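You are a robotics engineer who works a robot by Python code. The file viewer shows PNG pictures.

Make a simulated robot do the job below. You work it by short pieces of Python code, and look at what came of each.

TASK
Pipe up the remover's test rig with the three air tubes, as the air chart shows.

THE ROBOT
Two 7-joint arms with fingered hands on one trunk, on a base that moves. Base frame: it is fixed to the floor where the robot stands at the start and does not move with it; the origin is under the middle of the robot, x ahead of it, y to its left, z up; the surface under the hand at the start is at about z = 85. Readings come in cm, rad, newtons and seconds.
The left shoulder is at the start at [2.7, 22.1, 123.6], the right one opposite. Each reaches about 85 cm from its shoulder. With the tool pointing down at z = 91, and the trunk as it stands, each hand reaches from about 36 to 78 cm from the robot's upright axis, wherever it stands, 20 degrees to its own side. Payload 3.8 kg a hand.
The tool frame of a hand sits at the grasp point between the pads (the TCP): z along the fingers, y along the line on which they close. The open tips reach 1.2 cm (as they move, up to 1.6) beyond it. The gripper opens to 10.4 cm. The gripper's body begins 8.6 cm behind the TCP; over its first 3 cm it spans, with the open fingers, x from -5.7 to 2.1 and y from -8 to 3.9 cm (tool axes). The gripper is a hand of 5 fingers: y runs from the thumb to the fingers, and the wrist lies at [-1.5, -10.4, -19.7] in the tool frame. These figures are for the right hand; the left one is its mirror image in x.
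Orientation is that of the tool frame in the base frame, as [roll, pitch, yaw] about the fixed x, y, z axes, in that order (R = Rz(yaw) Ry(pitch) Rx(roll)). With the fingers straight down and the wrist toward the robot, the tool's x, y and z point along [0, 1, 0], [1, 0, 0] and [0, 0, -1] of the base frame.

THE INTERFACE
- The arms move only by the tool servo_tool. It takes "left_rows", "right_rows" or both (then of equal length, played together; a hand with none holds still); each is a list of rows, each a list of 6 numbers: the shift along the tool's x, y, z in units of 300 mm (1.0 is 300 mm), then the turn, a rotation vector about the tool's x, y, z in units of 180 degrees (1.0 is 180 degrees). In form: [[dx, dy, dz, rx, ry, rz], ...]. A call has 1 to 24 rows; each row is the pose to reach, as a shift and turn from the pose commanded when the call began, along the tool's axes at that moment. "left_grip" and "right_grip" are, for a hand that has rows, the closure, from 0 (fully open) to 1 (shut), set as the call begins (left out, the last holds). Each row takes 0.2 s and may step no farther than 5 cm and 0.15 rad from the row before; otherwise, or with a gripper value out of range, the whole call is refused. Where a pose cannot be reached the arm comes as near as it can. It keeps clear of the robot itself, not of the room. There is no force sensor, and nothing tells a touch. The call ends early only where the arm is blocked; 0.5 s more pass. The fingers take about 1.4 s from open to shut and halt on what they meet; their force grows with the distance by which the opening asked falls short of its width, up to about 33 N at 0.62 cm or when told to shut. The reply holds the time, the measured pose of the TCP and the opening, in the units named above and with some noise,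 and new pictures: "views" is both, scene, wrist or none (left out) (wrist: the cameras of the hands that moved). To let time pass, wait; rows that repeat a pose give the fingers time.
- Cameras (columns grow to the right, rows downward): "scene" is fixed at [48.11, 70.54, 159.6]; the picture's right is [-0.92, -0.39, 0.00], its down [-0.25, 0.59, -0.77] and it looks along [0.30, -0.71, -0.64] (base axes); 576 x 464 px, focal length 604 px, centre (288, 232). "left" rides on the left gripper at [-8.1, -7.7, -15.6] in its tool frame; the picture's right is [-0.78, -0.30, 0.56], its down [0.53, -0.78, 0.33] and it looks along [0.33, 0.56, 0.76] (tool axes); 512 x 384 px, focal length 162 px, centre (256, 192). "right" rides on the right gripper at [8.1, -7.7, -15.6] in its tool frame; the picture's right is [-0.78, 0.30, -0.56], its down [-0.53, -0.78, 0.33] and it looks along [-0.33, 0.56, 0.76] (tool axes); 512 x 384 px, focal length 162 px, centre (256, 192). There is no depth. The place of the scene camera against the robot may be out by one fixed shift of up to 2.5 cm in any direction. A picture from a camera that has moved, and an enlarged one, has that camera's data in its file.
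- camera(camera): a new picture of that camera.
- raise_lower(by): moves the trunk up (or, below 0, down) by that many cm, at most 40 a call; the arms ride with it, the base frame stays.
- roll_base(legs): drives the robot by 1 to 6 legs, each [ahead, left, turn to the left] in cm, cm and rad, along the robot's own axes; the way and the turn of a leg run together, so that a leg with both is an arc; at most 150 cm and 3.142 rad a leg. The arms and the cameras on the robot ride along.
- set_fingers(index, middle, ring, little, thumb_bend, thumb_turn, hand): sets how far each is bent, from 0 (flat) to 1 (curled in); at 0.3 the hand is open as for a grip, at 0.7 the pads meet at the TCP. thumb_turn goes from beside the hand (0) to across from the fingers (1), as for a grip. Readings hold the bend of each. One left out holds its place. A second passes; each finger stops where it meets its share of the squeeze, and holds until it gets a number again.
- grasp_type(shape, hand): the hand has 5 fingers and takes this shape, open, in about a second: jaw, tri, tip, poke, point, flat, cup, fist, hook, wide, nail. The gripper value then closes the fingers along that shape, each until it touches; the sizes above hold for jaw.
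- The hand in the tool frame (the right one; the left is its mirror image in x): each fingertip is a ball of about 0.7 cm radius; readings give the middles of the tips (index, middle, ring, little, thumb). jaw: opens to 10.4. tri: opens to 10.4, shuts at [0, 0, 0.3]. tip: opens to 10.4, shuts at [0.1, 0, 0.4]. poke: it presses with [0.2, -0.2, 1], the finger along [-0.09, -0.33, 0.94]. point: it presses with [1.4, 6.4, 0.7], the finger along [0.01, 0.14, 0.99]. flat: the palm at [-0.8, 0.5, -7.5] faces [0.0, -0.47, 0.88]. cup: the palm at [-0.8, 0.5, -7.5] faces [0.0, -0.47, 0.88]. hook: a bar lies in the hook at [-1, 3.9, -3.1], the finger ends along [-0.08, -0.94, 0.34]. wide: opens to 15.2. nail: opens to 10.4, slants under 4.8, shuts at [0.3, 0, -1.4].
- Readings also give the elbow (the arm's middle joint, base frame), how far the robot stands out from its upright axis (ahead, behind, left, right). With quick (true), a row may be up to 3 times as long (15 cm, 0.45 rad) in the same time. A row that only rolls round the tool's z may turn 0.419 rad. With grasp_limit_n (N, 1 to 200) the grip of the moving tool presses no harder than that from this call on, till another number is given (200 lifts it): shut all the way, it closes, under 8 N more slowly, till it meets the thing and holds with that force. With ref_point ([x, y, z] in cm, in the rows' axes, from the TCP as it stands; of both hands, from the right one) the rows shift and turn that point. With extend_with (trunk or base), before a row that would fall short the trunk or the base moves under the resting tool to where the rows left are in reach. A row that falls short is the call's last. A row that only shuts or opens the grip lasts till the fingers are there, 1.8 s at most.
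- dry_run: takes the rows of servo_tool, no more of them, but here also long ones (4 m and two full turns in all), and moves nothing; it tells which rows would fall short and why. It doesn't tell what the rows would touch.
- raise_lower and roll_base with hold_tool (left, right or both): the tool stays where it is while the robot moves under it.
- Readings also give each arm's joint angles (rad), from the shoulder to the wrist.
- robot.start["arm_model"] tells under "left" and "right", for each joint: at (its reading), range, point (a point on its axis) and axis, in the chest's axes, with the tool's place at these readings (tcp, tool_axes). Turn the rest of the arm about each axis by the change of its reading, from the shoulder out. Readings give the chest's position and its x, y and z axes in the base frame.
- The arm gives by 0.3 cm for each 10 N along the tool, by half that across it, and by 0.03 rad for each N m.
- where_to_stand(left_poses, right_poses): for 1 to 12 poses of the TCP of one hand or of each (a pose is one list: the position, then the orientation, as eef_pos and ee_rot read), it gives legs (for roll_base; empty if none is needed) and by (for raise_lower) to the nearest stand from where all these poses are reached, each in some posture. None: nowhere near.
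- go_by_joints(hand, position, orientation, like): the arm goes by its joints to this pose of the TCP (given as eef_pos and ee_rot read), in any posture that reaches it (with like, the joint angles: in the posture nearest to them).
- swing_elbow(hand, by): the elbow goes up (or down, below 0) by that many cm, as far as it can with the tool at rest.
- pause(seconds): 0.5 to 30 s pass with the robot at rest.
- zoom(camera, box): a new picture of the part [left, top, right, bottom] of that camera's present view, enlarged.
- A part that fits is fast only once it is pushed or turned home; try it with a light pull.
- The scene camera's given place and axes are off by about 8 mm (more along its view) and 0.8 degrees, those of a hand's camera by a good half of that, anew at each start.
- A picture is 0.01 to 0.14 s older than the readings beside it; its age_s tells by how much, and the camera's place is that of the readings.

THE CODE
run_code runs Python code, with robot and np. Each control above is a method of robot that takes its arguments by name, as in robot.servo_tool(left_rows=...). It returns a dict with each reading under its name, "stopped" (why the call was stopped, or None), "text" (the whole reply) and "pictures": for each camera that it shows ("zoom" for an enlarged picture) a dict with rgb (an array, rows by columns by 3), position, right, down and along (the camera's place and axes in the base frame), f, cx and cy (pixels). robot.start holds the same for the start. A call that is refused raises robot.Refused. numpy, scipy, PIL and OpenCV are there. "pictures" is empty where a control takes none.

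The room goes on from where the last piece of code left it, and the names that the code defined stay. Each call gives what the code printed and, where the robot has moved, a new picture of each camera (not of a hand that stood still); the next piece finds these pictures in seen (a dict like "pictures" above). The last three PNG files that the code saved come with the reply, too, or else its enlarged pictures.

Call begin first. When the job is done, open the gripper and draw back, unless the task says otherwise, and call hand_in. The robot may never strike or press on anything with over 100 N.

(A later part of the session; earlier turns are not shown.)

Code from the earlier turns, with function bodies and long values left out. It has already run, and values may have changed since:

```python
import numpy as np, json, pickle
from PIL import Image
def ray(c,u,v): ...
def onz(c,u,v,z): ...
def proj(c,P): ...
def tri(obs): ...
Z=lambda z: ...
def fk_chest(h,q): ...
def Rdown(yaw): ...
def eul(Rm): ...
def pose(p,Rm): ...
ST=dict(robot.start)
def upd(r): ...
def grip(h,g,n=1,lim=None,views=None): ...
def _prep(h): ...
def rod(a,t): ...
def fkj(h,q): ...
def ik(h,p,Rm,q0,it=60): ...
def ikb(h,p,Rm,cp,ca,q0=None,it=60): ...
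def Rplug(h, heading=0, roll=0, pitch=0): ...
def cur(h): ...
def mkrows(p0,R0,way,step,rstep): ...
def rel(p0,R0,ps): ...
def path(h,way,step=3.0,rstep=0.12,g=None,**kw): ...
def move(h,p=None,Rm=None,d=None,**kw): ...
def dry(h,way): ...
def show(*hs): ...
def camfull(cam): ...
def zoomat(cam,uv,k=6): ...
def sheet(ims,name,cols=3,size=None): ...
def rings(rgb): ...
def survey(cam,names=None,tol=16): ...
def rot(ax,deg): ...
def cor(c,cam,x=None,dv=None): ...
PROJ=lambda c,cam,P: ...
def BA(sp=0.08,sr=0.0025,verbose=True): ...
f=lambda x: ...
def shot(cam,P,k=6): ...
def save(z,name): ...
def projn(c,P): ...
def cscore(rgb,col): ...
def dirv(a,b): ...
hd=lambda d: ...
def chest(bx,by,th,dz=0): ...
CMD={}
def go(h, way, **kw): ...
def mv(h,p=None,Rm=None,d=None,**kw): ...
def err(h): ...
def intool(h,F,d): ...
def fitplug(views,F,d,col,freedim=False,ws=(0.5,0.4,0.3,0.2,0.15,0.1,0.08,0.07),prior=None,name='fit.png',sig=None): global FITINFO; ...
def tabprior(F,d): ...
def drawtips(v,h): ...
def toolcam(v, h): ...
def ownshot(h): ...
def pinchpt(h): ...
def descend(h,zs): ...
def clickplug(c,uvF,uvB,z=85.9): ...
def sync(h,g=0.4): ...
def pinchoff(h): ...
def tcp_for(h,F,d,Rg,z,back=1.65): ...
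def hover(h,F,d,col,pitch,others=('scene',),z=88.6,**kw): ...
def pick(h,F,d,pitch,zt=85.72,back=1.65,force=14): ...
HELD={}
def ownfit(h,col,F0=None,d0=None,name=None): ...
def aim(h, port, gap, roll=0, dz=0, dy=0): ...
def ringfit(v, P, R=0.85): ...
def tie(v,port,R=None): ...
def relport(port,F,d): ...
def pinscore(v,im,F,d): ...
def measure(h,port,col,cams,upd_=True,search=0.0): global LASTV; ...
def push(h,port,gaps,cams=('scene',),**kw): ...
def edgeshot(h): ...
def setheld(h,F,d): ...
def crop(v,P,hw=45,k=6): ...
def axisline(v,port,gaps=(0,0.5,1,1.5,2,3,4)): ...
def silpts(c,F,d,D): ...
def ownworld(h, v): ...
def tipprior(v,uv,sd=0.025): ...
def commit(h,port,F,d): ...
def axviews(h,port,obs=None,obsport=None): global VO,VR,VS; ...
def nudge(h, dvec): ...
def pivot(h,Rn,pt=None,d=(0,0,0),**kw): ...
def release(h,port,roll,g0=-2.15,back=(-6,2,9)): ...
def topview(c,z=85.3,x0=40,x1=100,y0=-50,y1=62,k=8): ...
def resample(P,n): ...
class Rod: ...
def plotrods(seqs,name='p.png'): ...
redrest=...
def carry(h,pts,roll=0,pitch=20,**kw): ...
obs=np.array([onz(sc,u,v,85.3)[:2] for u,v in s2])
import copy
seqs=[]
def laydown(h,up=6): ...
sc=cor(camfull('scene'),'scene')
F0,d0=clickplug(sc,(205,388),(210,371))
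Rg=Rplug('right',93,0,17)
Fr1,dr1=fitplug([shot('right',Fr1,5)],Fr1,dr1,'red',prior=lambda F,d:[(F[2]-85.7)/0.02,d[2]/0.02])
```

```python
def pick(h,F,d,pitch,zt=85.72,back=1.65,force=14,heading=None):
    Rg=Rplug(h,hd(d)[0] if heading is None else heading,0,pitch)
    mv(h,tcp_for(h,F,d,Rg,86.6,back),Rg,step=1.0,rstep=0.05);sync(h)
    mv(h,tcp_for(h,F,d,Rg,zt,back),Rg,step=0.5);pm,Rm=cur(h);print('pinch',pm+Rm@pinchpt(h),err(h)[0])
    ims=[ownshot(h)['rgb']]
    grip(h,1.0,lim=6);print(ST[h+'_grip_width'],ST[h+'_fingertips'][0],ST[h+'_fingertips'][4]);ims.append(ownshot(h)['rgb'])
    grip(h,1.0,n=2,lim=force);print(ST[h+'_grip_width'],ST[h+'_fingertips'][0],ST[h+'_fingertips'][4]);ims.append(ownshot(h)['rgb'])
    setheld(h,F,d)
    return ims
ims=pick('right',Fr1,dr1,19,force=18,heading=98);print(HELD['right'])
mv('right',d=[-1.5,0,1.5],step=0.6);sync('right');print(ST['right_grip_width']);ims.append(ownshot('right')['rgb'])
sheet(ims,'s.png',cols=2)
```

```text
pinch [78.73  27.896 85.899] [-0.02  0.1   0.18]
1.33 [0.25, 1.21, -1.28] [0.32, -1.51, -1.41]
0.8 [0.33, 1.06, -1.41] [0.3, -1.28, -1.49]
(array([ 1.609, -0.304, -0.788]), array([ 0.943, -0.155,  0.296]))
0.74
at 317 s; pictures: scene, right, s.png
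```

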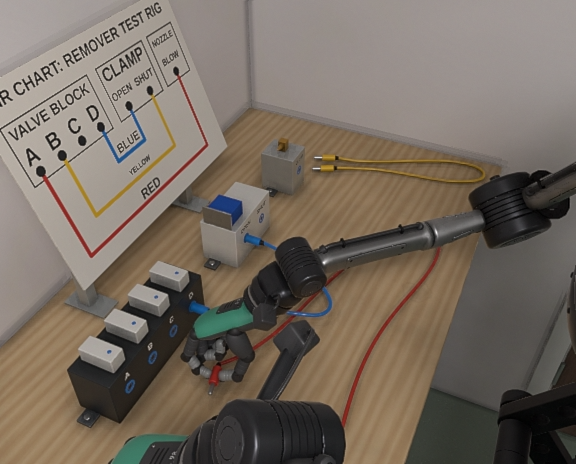

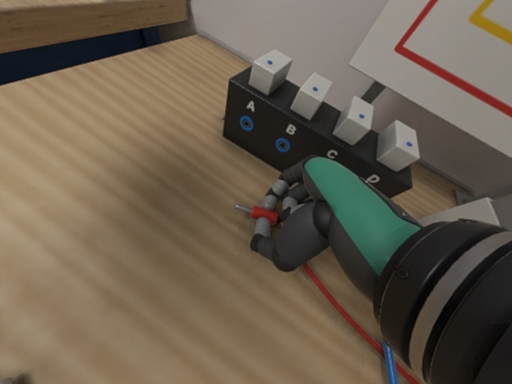

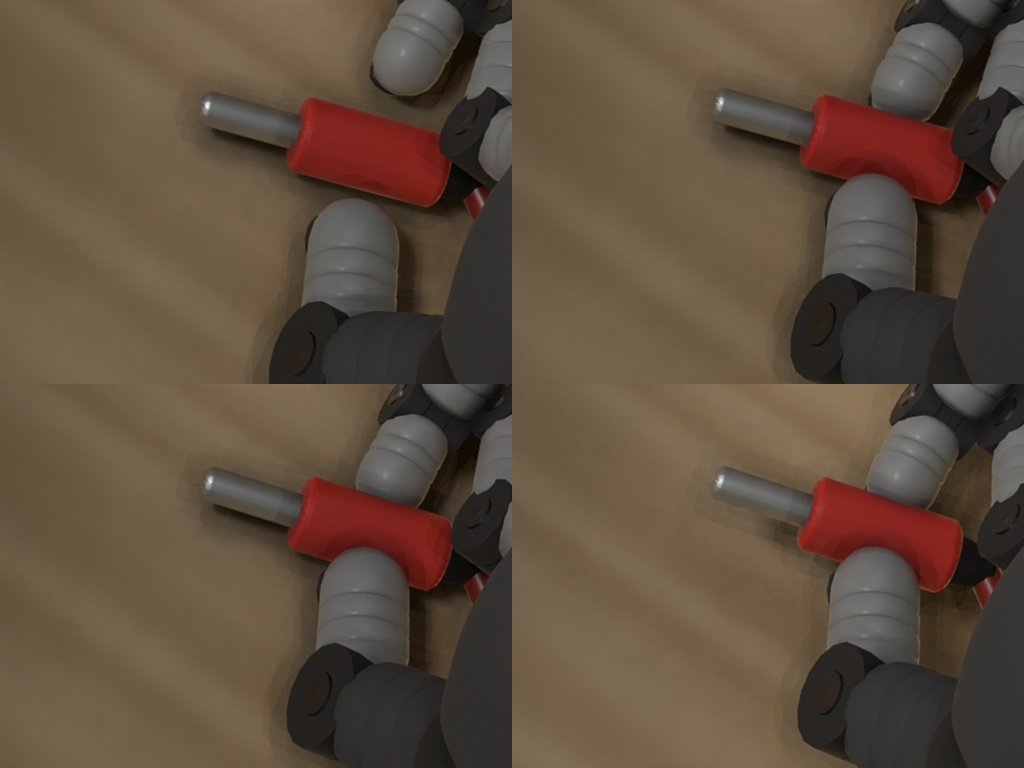

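```python
carry('right',[(72,30,87.3,85),(68,30,87.3,75)],pitch=19)
cl=cor(camfull('left'),'left');sheet([cl['rgb'],ownshot('right')['rgb']],'s.png')
```

```text
right w 0.74 [0.29, 0.98, -1.28] [0.3, -1.28, -1.49] q [0.304, 0.201, -0.953, 1.789, -0.187, -1.288, 1.382] elb [37.38, -1.53, 100.0]
at 319 s; pictures: scene, right, s.png
```

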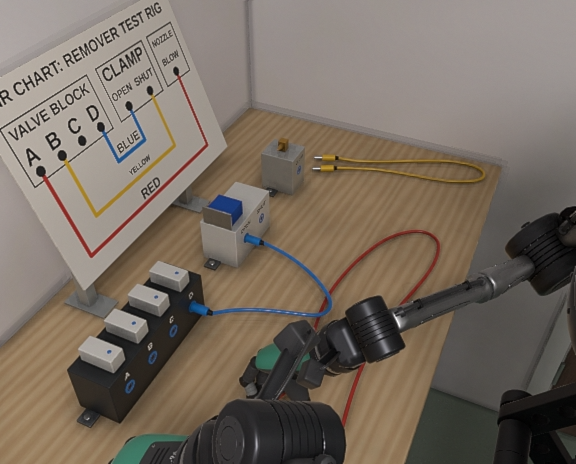

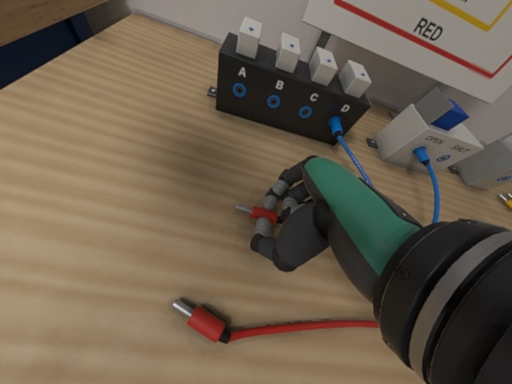

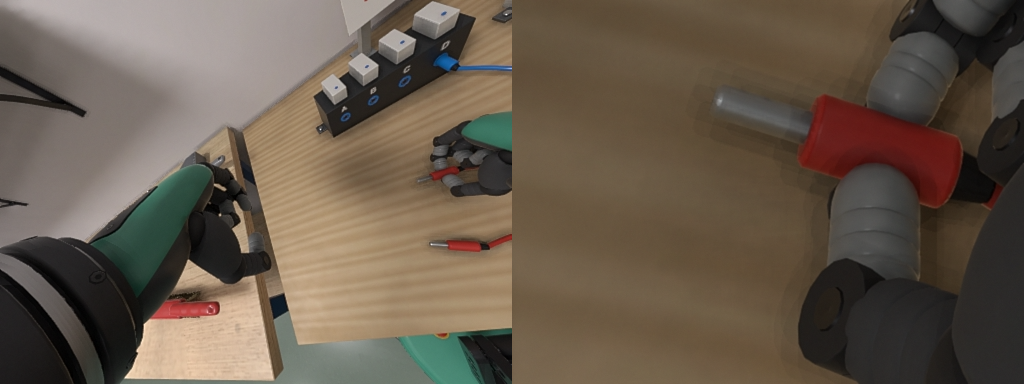

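```python
carry('right',[(63,28,87.8,75)],pitch=19)
a=shot('scene',[65,5,86],4)
sheet([a['rgb']],'s.png')
```

```text
right w 0.74 [0.29, 0.98, -1.28] [0.3, -1.28, -1.49] q [0.183, 0.298, -0.97, 1.979, -0.25, -1.34, 1.412] elb [33.66, -4.37, 99.45]
at 321 s; pictures: scene, right, s.png
```

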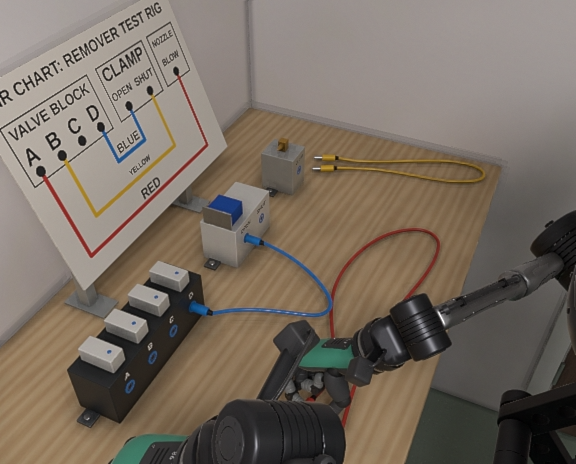

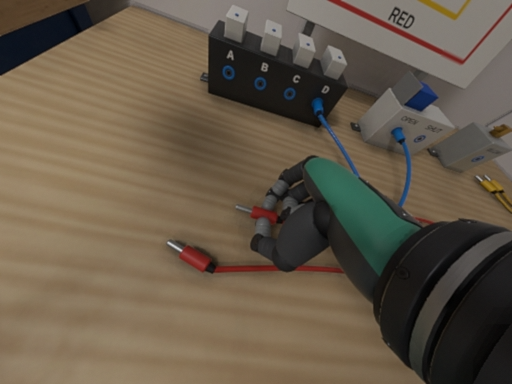

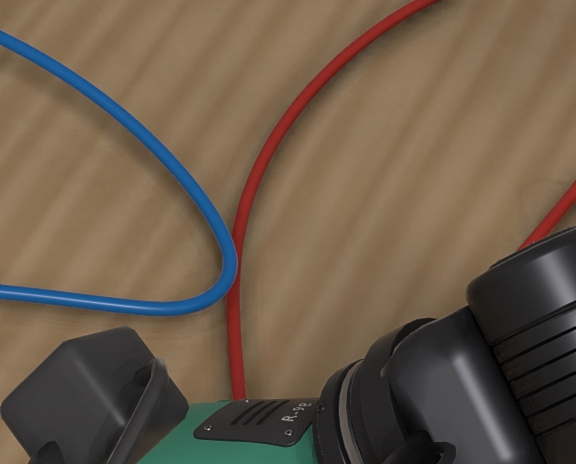

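```python
carry('right',[(61,31,90,75)],pitch=19)
a=shot('scene',[65,5,86],4);b=ownshot('right')
carry('right',[(61,30,94,70)],pitch=22)
sheet([a['rgb'],shot('scene',[65,5,86],4)['rgb'],b['rgb'],ownshot('right')['rgb']],'s.png',cols=2)
```

```text
right w 0.74 [0.29, 0.98, -1.28] [0.3, -1.28, -1.49] q [0.195, 0.222, -1.035, 2.004, -0.312, -1.45, 1.422] elb [34.05, -1.99, 99.37]
right w 0.74 [0.29, 0.98, -1.28] [0.3, -1.28, -1.49] q [0.176, 0.202, -0.998, 2.112, -0.34, -1.552, 1.445] elb [33.6, -1.67, 99.19]
at 323 s; pictures: scene, right, s.png
```

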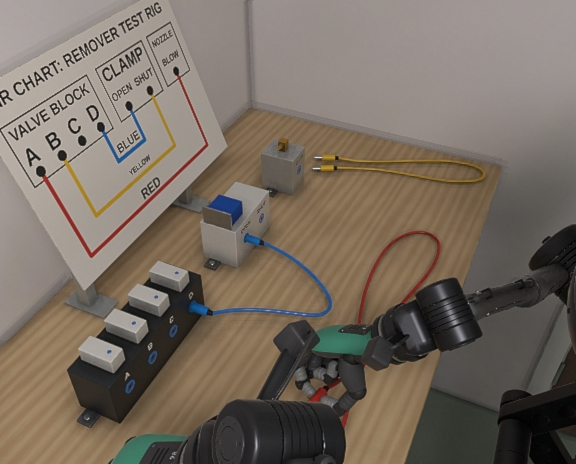

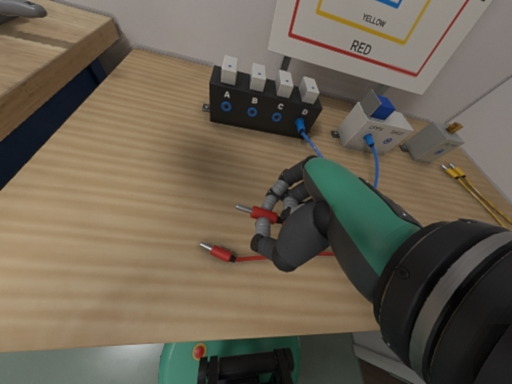

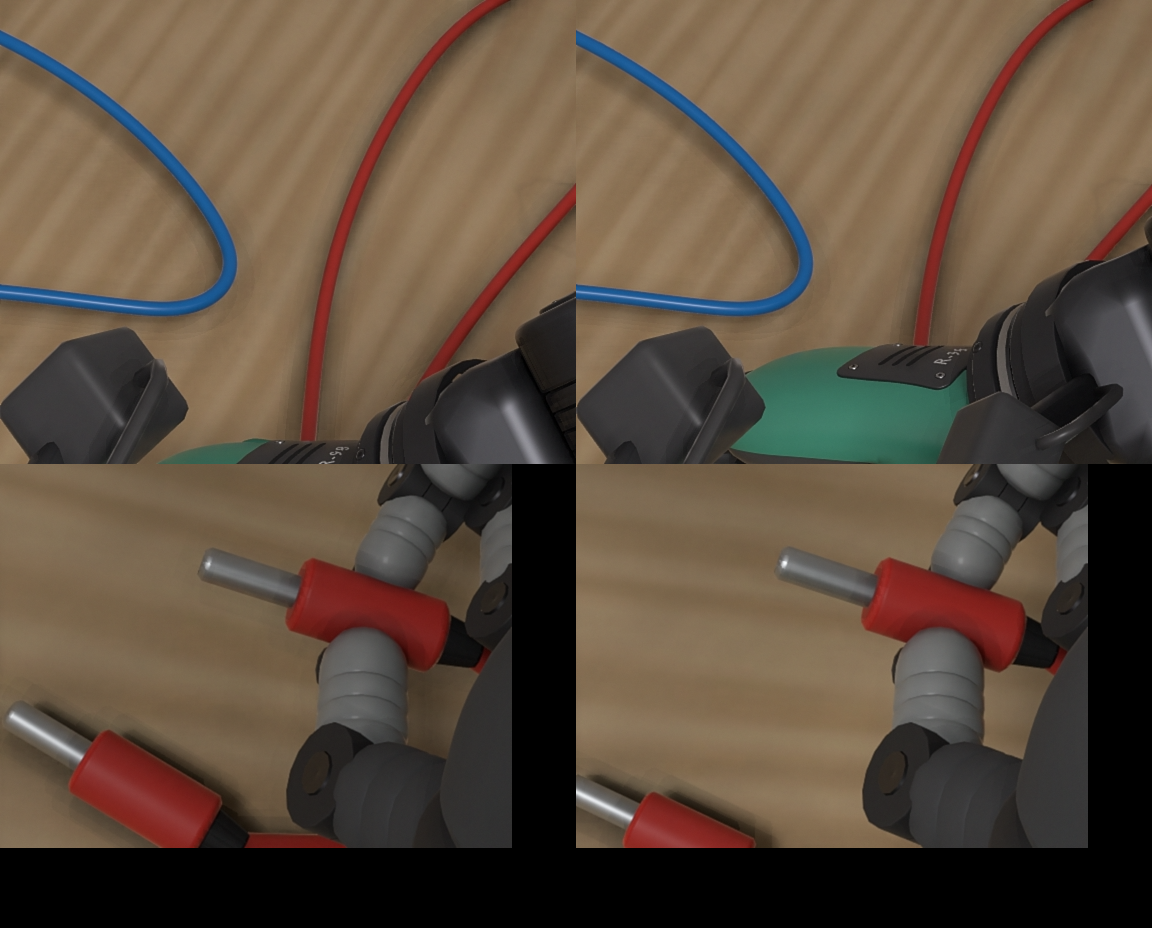

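```python
carry('right',[(67,23,95,55),(73,15,95,35)],pitch=22)
cl=cor(camfull('left'),'left');sheet([cl['rgb'],ownshot('right')['rgb']],'s.png')
```

```text
right w 0.75 [0.44, 1.05, -1.29] [0.48, -1.46, -1.53] q [0.288, 0.222, -0.674, 1.951, -0.339, -1.696, 1.669] elb [37.32, -2.41, 100.22]
at 327 s; pictures: scene, right, s.png
```

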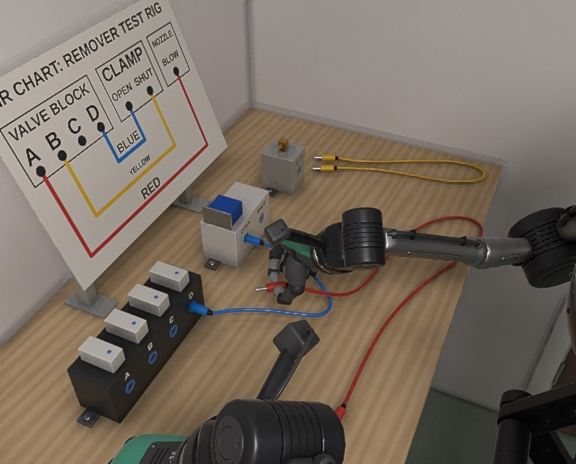

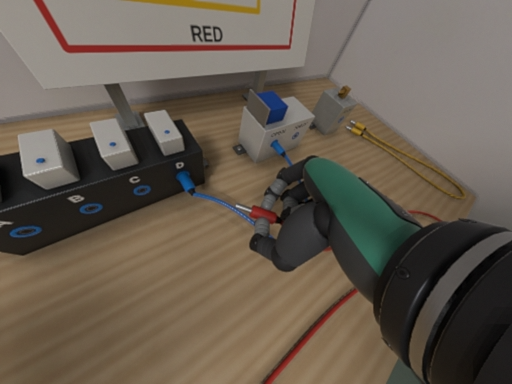

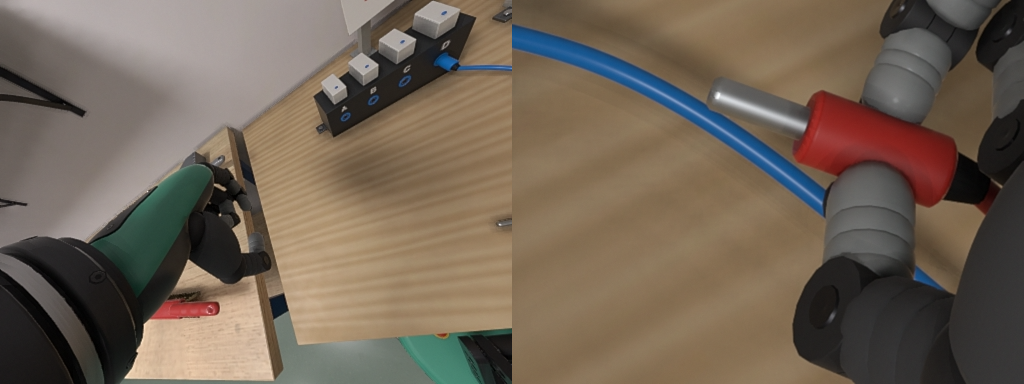

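```python
mv('left',[62,56,106],Rdown(62))
carry('right',[(76,9,95,10),(78,2,95,0)],pitch=22)
```

```text
right w 0.75 [0.44, 1.05, -1.29] [0.48, -1.46, -1.53] q [0.414, 0.148, -0.436, 1.672, -0.468, -1.861, 1.911] elb [41.08, -1.2, 101.38]
at 332 s; pictures: scene, right, left
```

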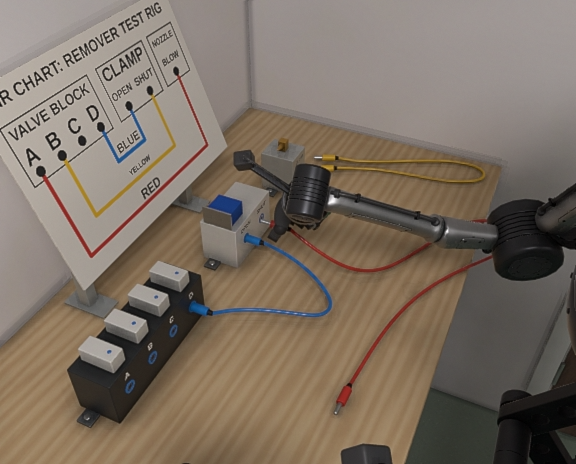

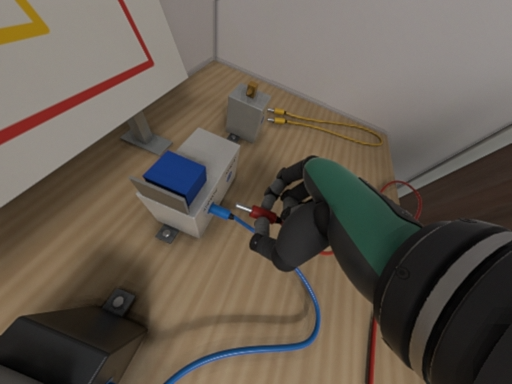

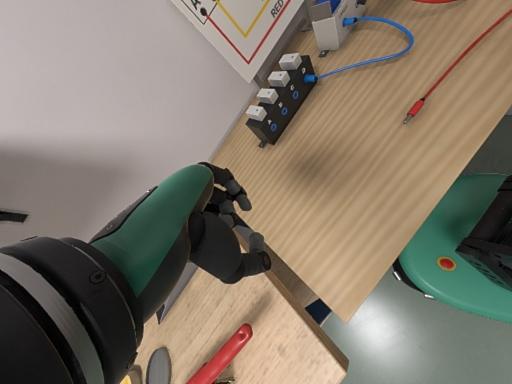

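```python
carry('right',[(78,-6,94,-5),(78,-12,91,-5)],pitch=21)
a=camfull('scene')
carry('right',[(77.5,-21.3,89.7,-2)],pitch=20)
sheet([a['rgb'],ownshot('right')['rgb']],'s.png')
```

```text
right w 0.73 [0.44, 1.05, -1.29] [0.48, -1.46, -1.53] q [0.339, 0.323, -0.22, 1.59, -0.347, -1.667, 1.869] elb [38.92, -6.78, 101.88]
right w 0.73 [0.52, 0.96, -1.39] [0.5, -1.38, -1.47] q [0.284, 0.466, -0.087, 1.524, -0.195, -1.48, 1.749] elb [37.0, -11.16, 103.16]
at 338 s; pictures: scene, right, s.png
```

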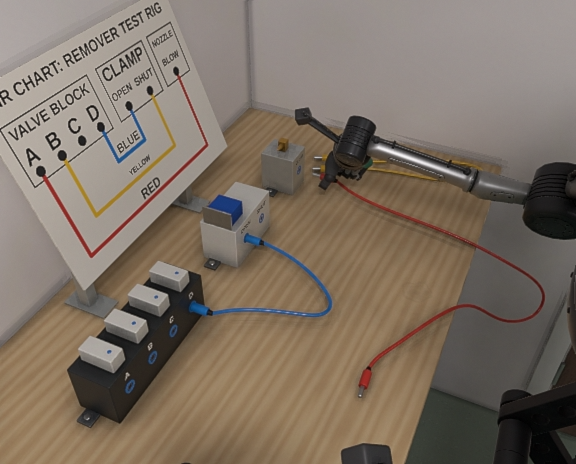

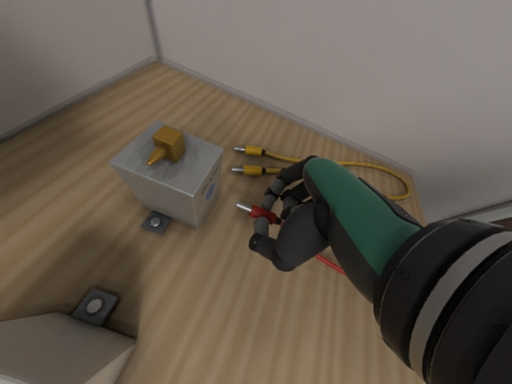

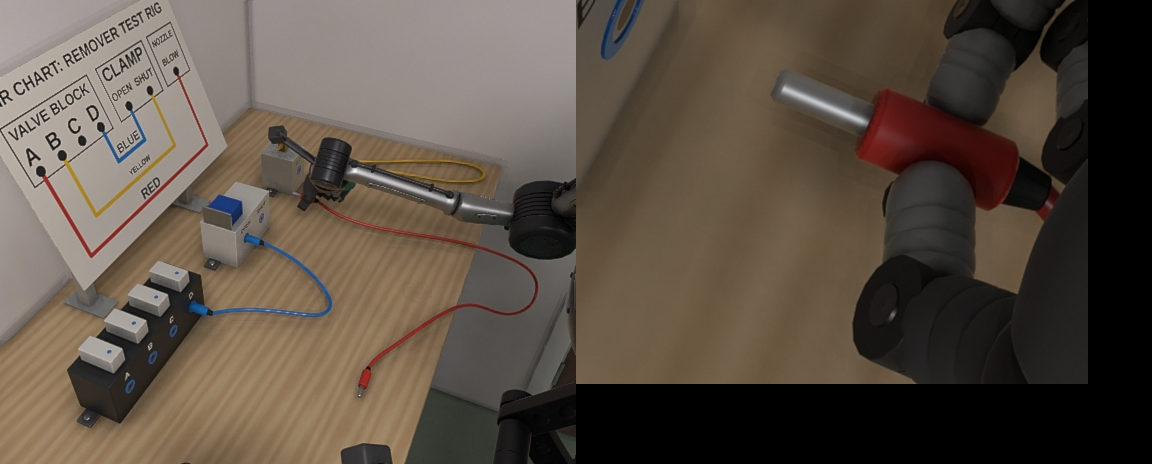

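```python
HELD['right']=(np.array([1.65,-0.1,-0.95]),np.array([0.96,0.0,0.27]))
F,d=measure('right','BLOW','red',('right','scene'),search=0.8)
sheet([v['rgb'] for v in LASTV],'s.png')
```

```text
right ([-0.12, 0.1], 0.47); scene ([0.0, 0.01], 0.62); depth shift 0.04
 gap 2.97  dy 0.13 dz 0.04  yaw 0.9 elev 3.5 off [-0.02 -0.02  0.02  0.02] sd [0.02  0.039 0.044 0.007 0.01 ]
 held (array([ 1.731, -0.1  , -0.688]), array([ 0.958, -0.018,  0.285])) was (array([ 1.65, -0.1 , -0.95]), array([0.96, 0.  , 0.27]))
at 338 s; pictures: fit.png, s.png
```

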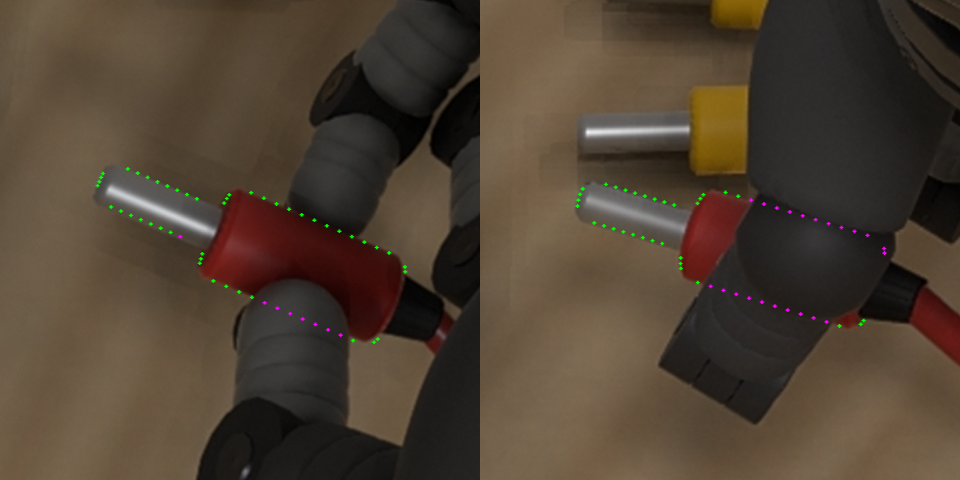

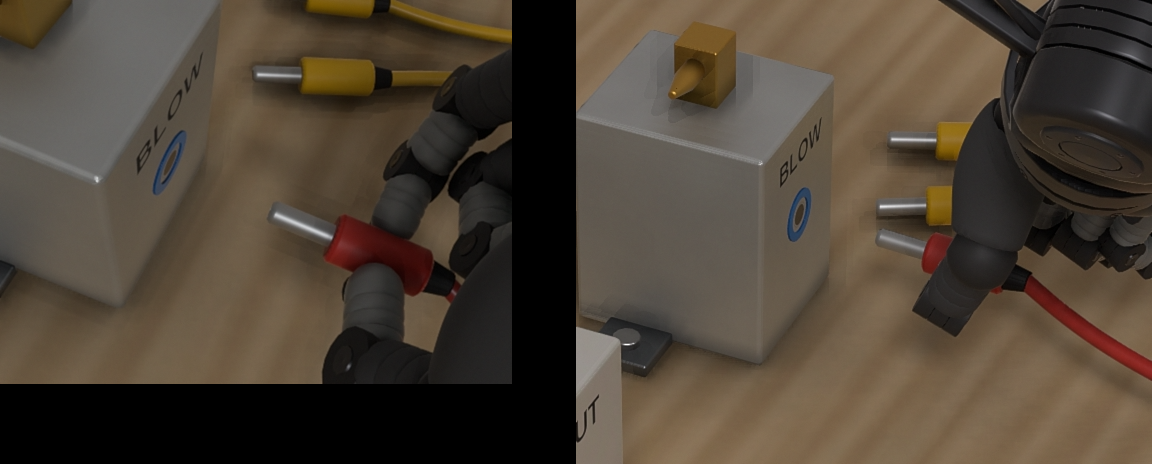

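```python
mv('right',*aim('right','BLOW',2.2,roll=10),step=0.6,rstep=0.03);print(err('right'))
F,d=measure('right','BLOW','red',('right','scene'));Image.open('fit.png').save('fit0.png')
mv('right',*aim('right','BLOW',0.7,roll=10),step=0.6,rstep=0.03);print(err('right'))
axviews('right','BLOW')
```

```text
(array([-0.09,  0.03, -0.11]), array([ 0.   , -0.   ,  0.002]))
right ([0.2, 0.07], 0.33); scene ([0.0, 0.01], 0.61); 
 gap 2.20  dy 0.14 dz 0.16  yaw -0.5 elev 0.7 off [ 0.   -0.01  0.    0.01] sd [0.019 0.031 0.039 0.004 0.006]
 held (array([ 1.761, -0.279, -0.796]), array([ 0.962, -0.011,  0.273])) was (array([ 1.731, -0.1  , -0.688]), array([ 0.958, -0.018,  0.285]))
(array([-0.03, -0.06, -0.05]), array([-0.002, -0.001,  0.002]))
at 341 s; pictures: scene, right, fit.png, fit0.png, s.png
```

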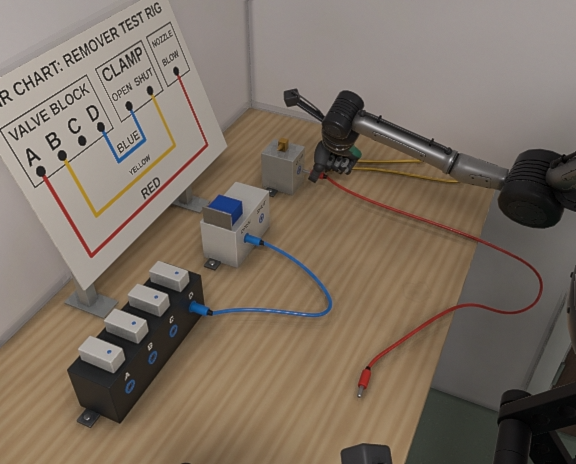

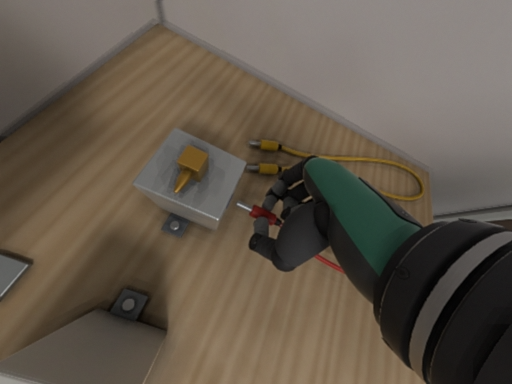

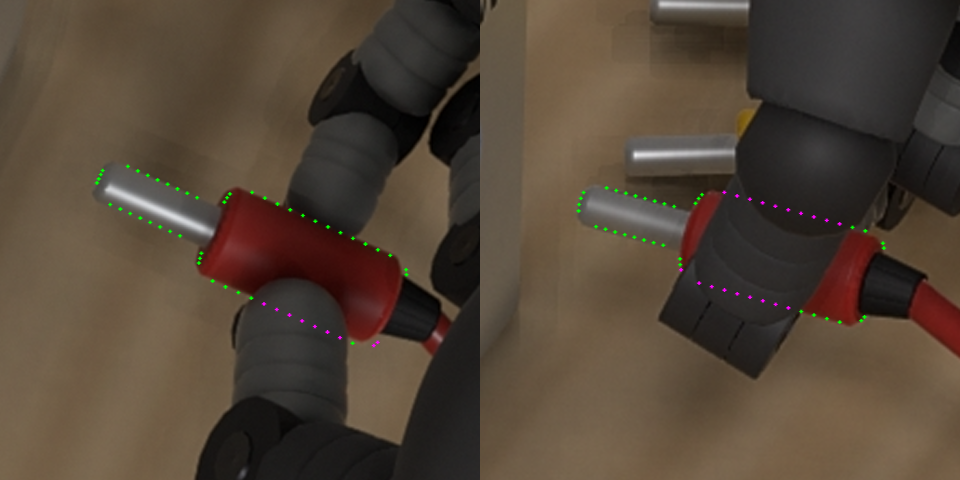

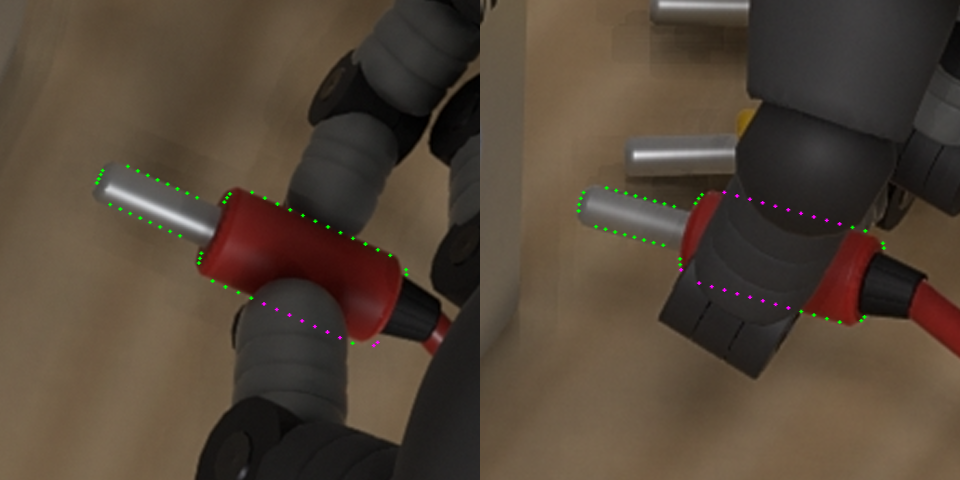

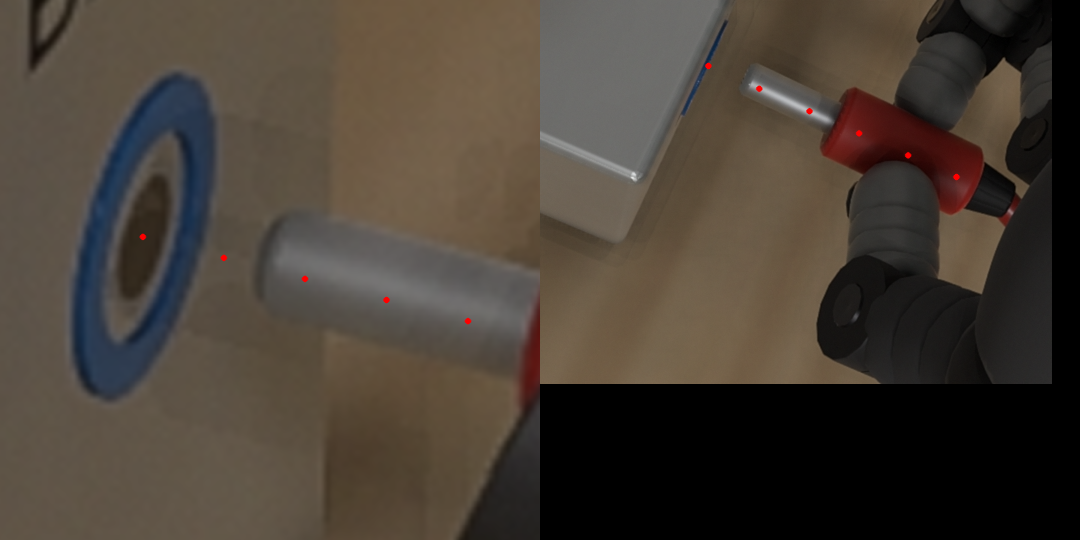

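```python
nudge('right',[0,-0.12,-0.02])
push('right','BLOW',[0.2,-0.4,-1.0],roll=10)
```

```text
gap cmd 0.2 err (array([ 0.06,  0.02, -0.1 ]), array([0.003, 0.003, 0.002])) w 0.74 [0.34, 1.02, -1.38] [0.38, -1.35, -1.46]
gap cmd -0.4 err (array([-0.06, -0.11, -0.1 ]), array([0.003, 0.003, 0.002])) w 0.79 [0.34, 1.02, -1.38] [0.32, -1.34, -1.48]
gap cmd -1.0 err (array([-0.26,  0.04, -0.13]), array([0.003, 0.003, 0.   ])) w 0.8 [0.36, 0.92, -1.46] [0.26, -1.36, -1.61]
at 344 s; pictures: scene, right, s.png
```

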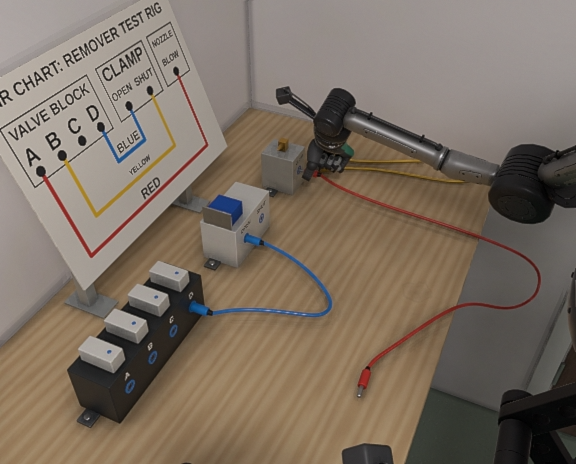

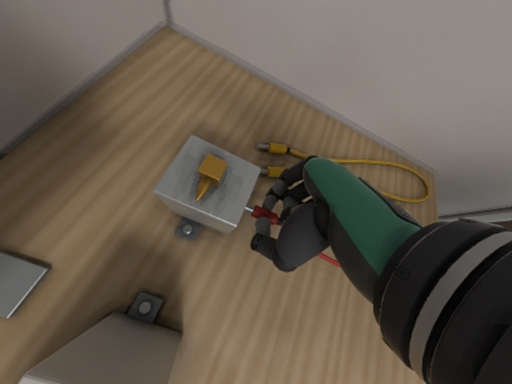

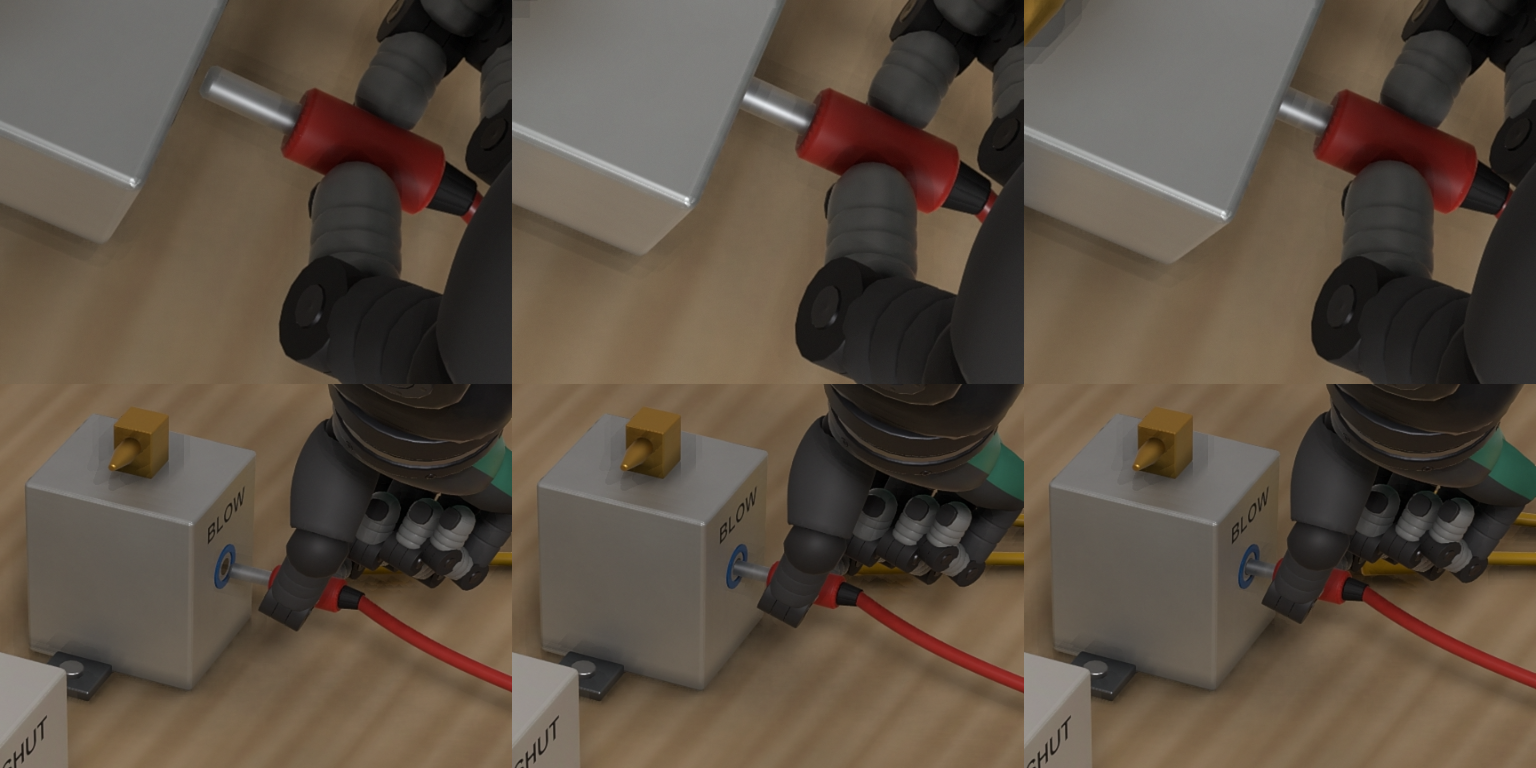

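```python
grip('right',1.0,n=2,lim=22)
push('right','BLOW',[-2.0,-2.5,-2.9],roll=10)
```

```text
gap cmd -2.0 err (array([-0.4 , -0.07, -0.07]), array([0.003, 0.005, 0.   ])) w 0.59 [0.27, 1.03, -1.32] [0.17, -1.15, -1.54]
gap cmd -2.5 err (array([-0.69, -0.1 , -0.07]), array([ 0.002,  0.002, -0.001])) w 0.6 [0.27, 1.03, -1.32] [0.13, -1.21, -1.62]
gap cmd -2.9 err (array([-0.5 , -0.07, -0.08]), array([ 0.004,  0.004, -0.001])) w 0.65 [0.37, 0.93, -1.28] [0.13, -1.21, -1.62]
at 347 s; pictures: scene, right, s.png
```

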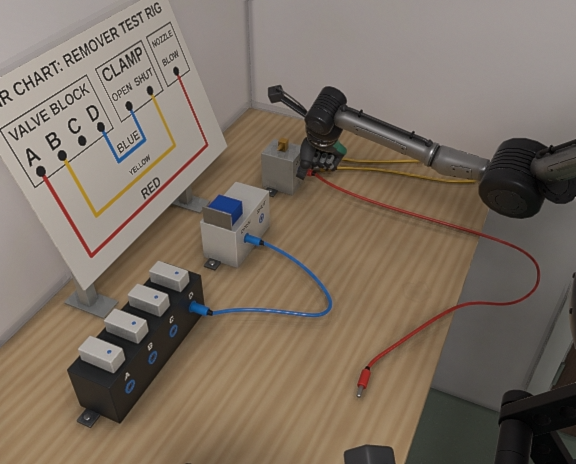

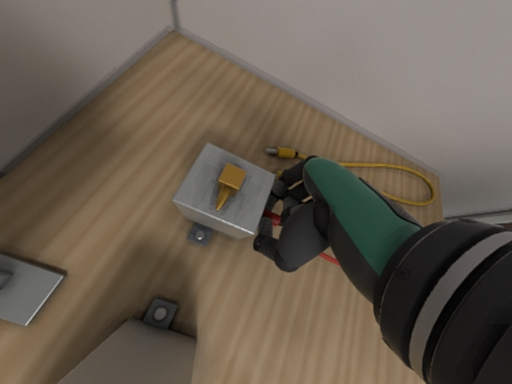

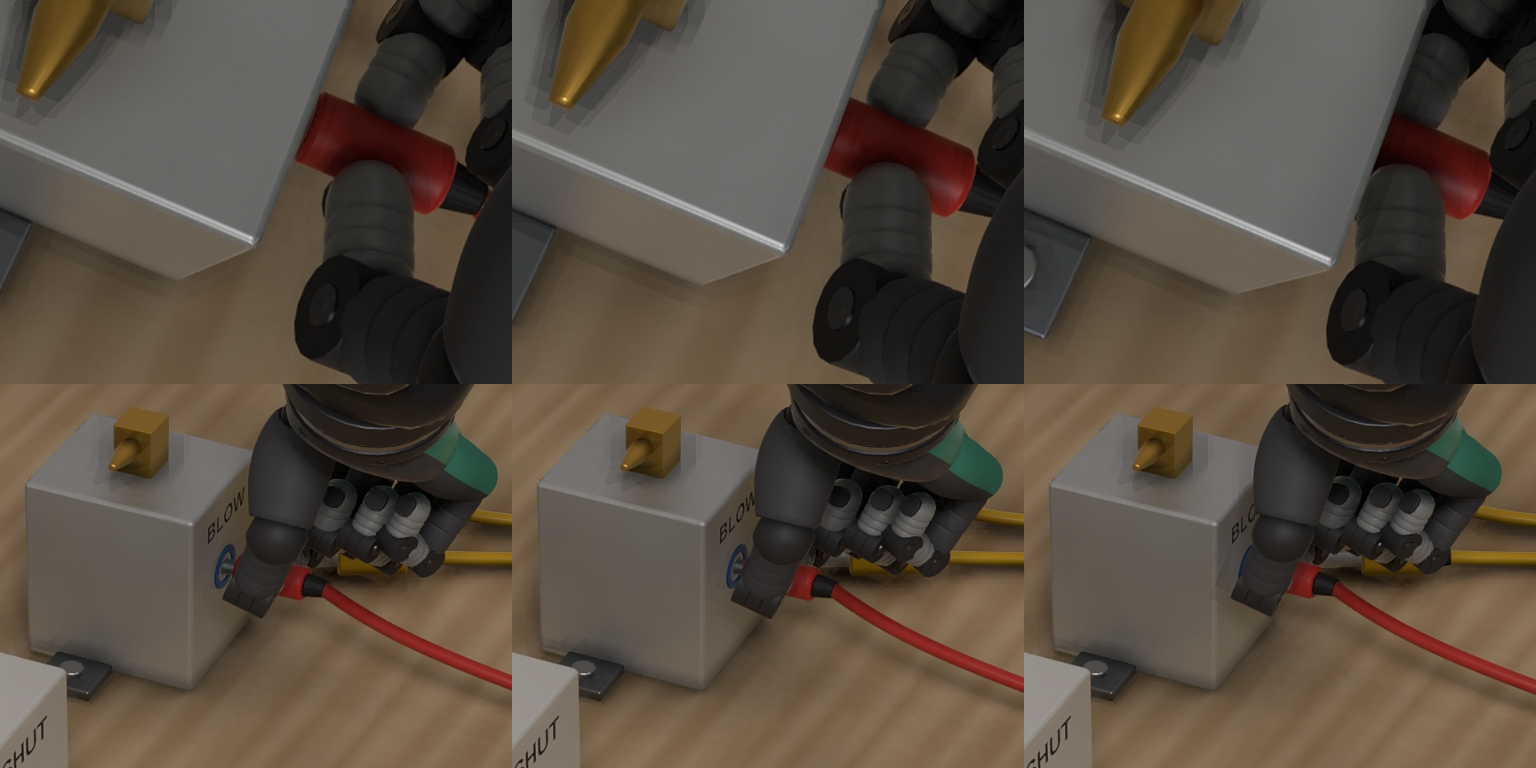

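```python
mv('right',*aim('right','BLOW',-3.15,roll=10),step=0.25);print(err('right'))
mv('right',*aim('right','BLOW',-2.25,roll=10),step=0.25);print(err('right'))
release('right','BLOW',10,g0=-2.25,back=(-7,-1,9))
```

```text
(array([-0.8 , -0.08, -0.09]), array([ 0.004,  0.003, -0.002]))
(array([-0.06, -0.09, -0.02]), array([ 0.004, -0.002,  0.002]))
tug (array([ 0.21,  0.  , -0.  ]), array([ 0.006, -0.   ,  0.005])) 0.7
2.76
at 355 s; pictures: scene, right, s.png
```

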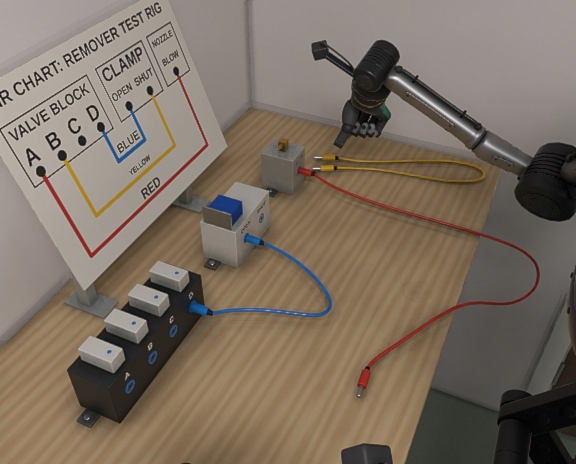

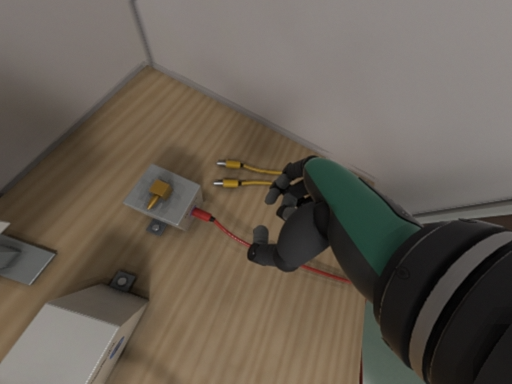

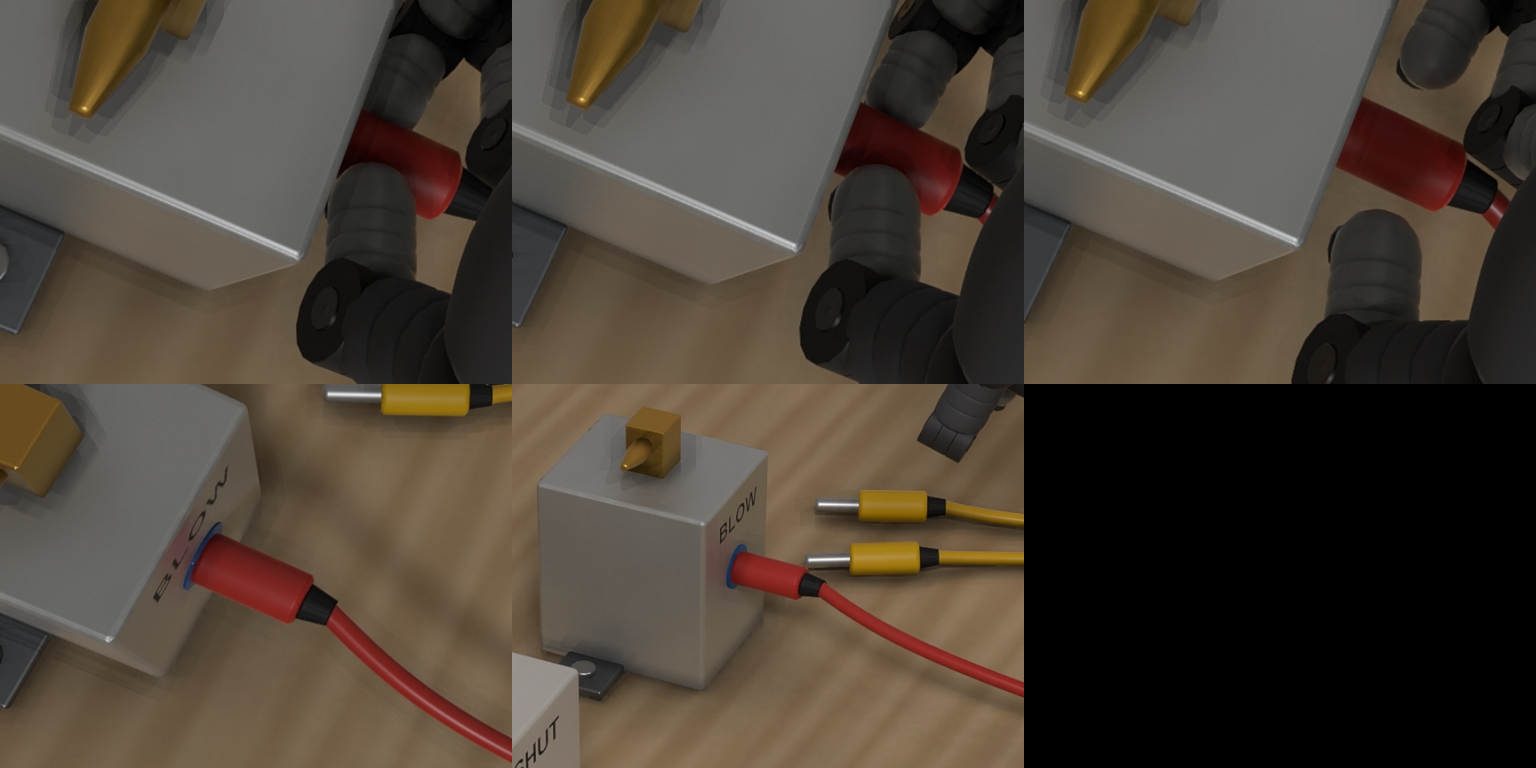

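```python
go('right',[([72,-10,102],Rplug('right',30,0,15)),([70,16,100],Rplug('right',85,0,15))])
r=upd(robot.roll_base(legs=[[-12,2,0]]));CMD['left']=CMD['right']=None;show()
sc=cor(camfull('scene'),'scene');F0,d0=clickplug(sc,(362,389),(367,370))
Fr2,dr2=fitplug([shot('left',F0,6),shot('right',F0,4)],F0,d0,'red',prior=tabprior,name=None);print(Fr2,hd(dr2),FITINFO['off'])
grip('right',0.76)
Fr2,dr2=hover('right',Fr2,dr2,'red',19,others=('left',));show('right')
```

```text
left [50.06, 58.18, 105.98] [3.141, -0.003, 1.082] w 2.68 q [1.164, 1.864, -1.255, 2.332, 1.581, -0.761, 0.005] elb [11.62, 76.87, 131.28]
right [57.94, 18.23, 99.96] [-3.141, -0.258, 1.485] w 2.76 q [0.34, 0.463, -0.532, 2.201, 0.3, -1.545, 0.909] elb [26.43, -7.46, 102.95]
base [14.03, 26.06, -0.011] out [50.3, 39.0, 57.7, 40.6] chest [12.04, 26.22, 127.8] t 360.2
[57.537 20.508 85.629] (92.3, -0.3) [-0.08 -0.04  0.08 -0.11]
[57.42  20.563 85.689] (92.7, 0.9) [ 0.03 -0.07 -0.04 -0.03] (array([ 0.03, -0.05,  0.  ]), array([-0.001,  0.001, -0.002]))
right [57.7, 19.04, 87.18] [-3.139, -0.33, 1.607] w 2.46 q [0.147, 0.501, -0.569, 1.967, 0.316, -1.068, 0.784] elb [21.16, -8.47, 102.09]
base [14.06, 26.05, -0.011] out [49.9, 39.0, 57.7, 42.2] chest [12.01, 26.2, 127.8] t 363.1
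at 363 s; pictures: scene, right, left, fit.png
```

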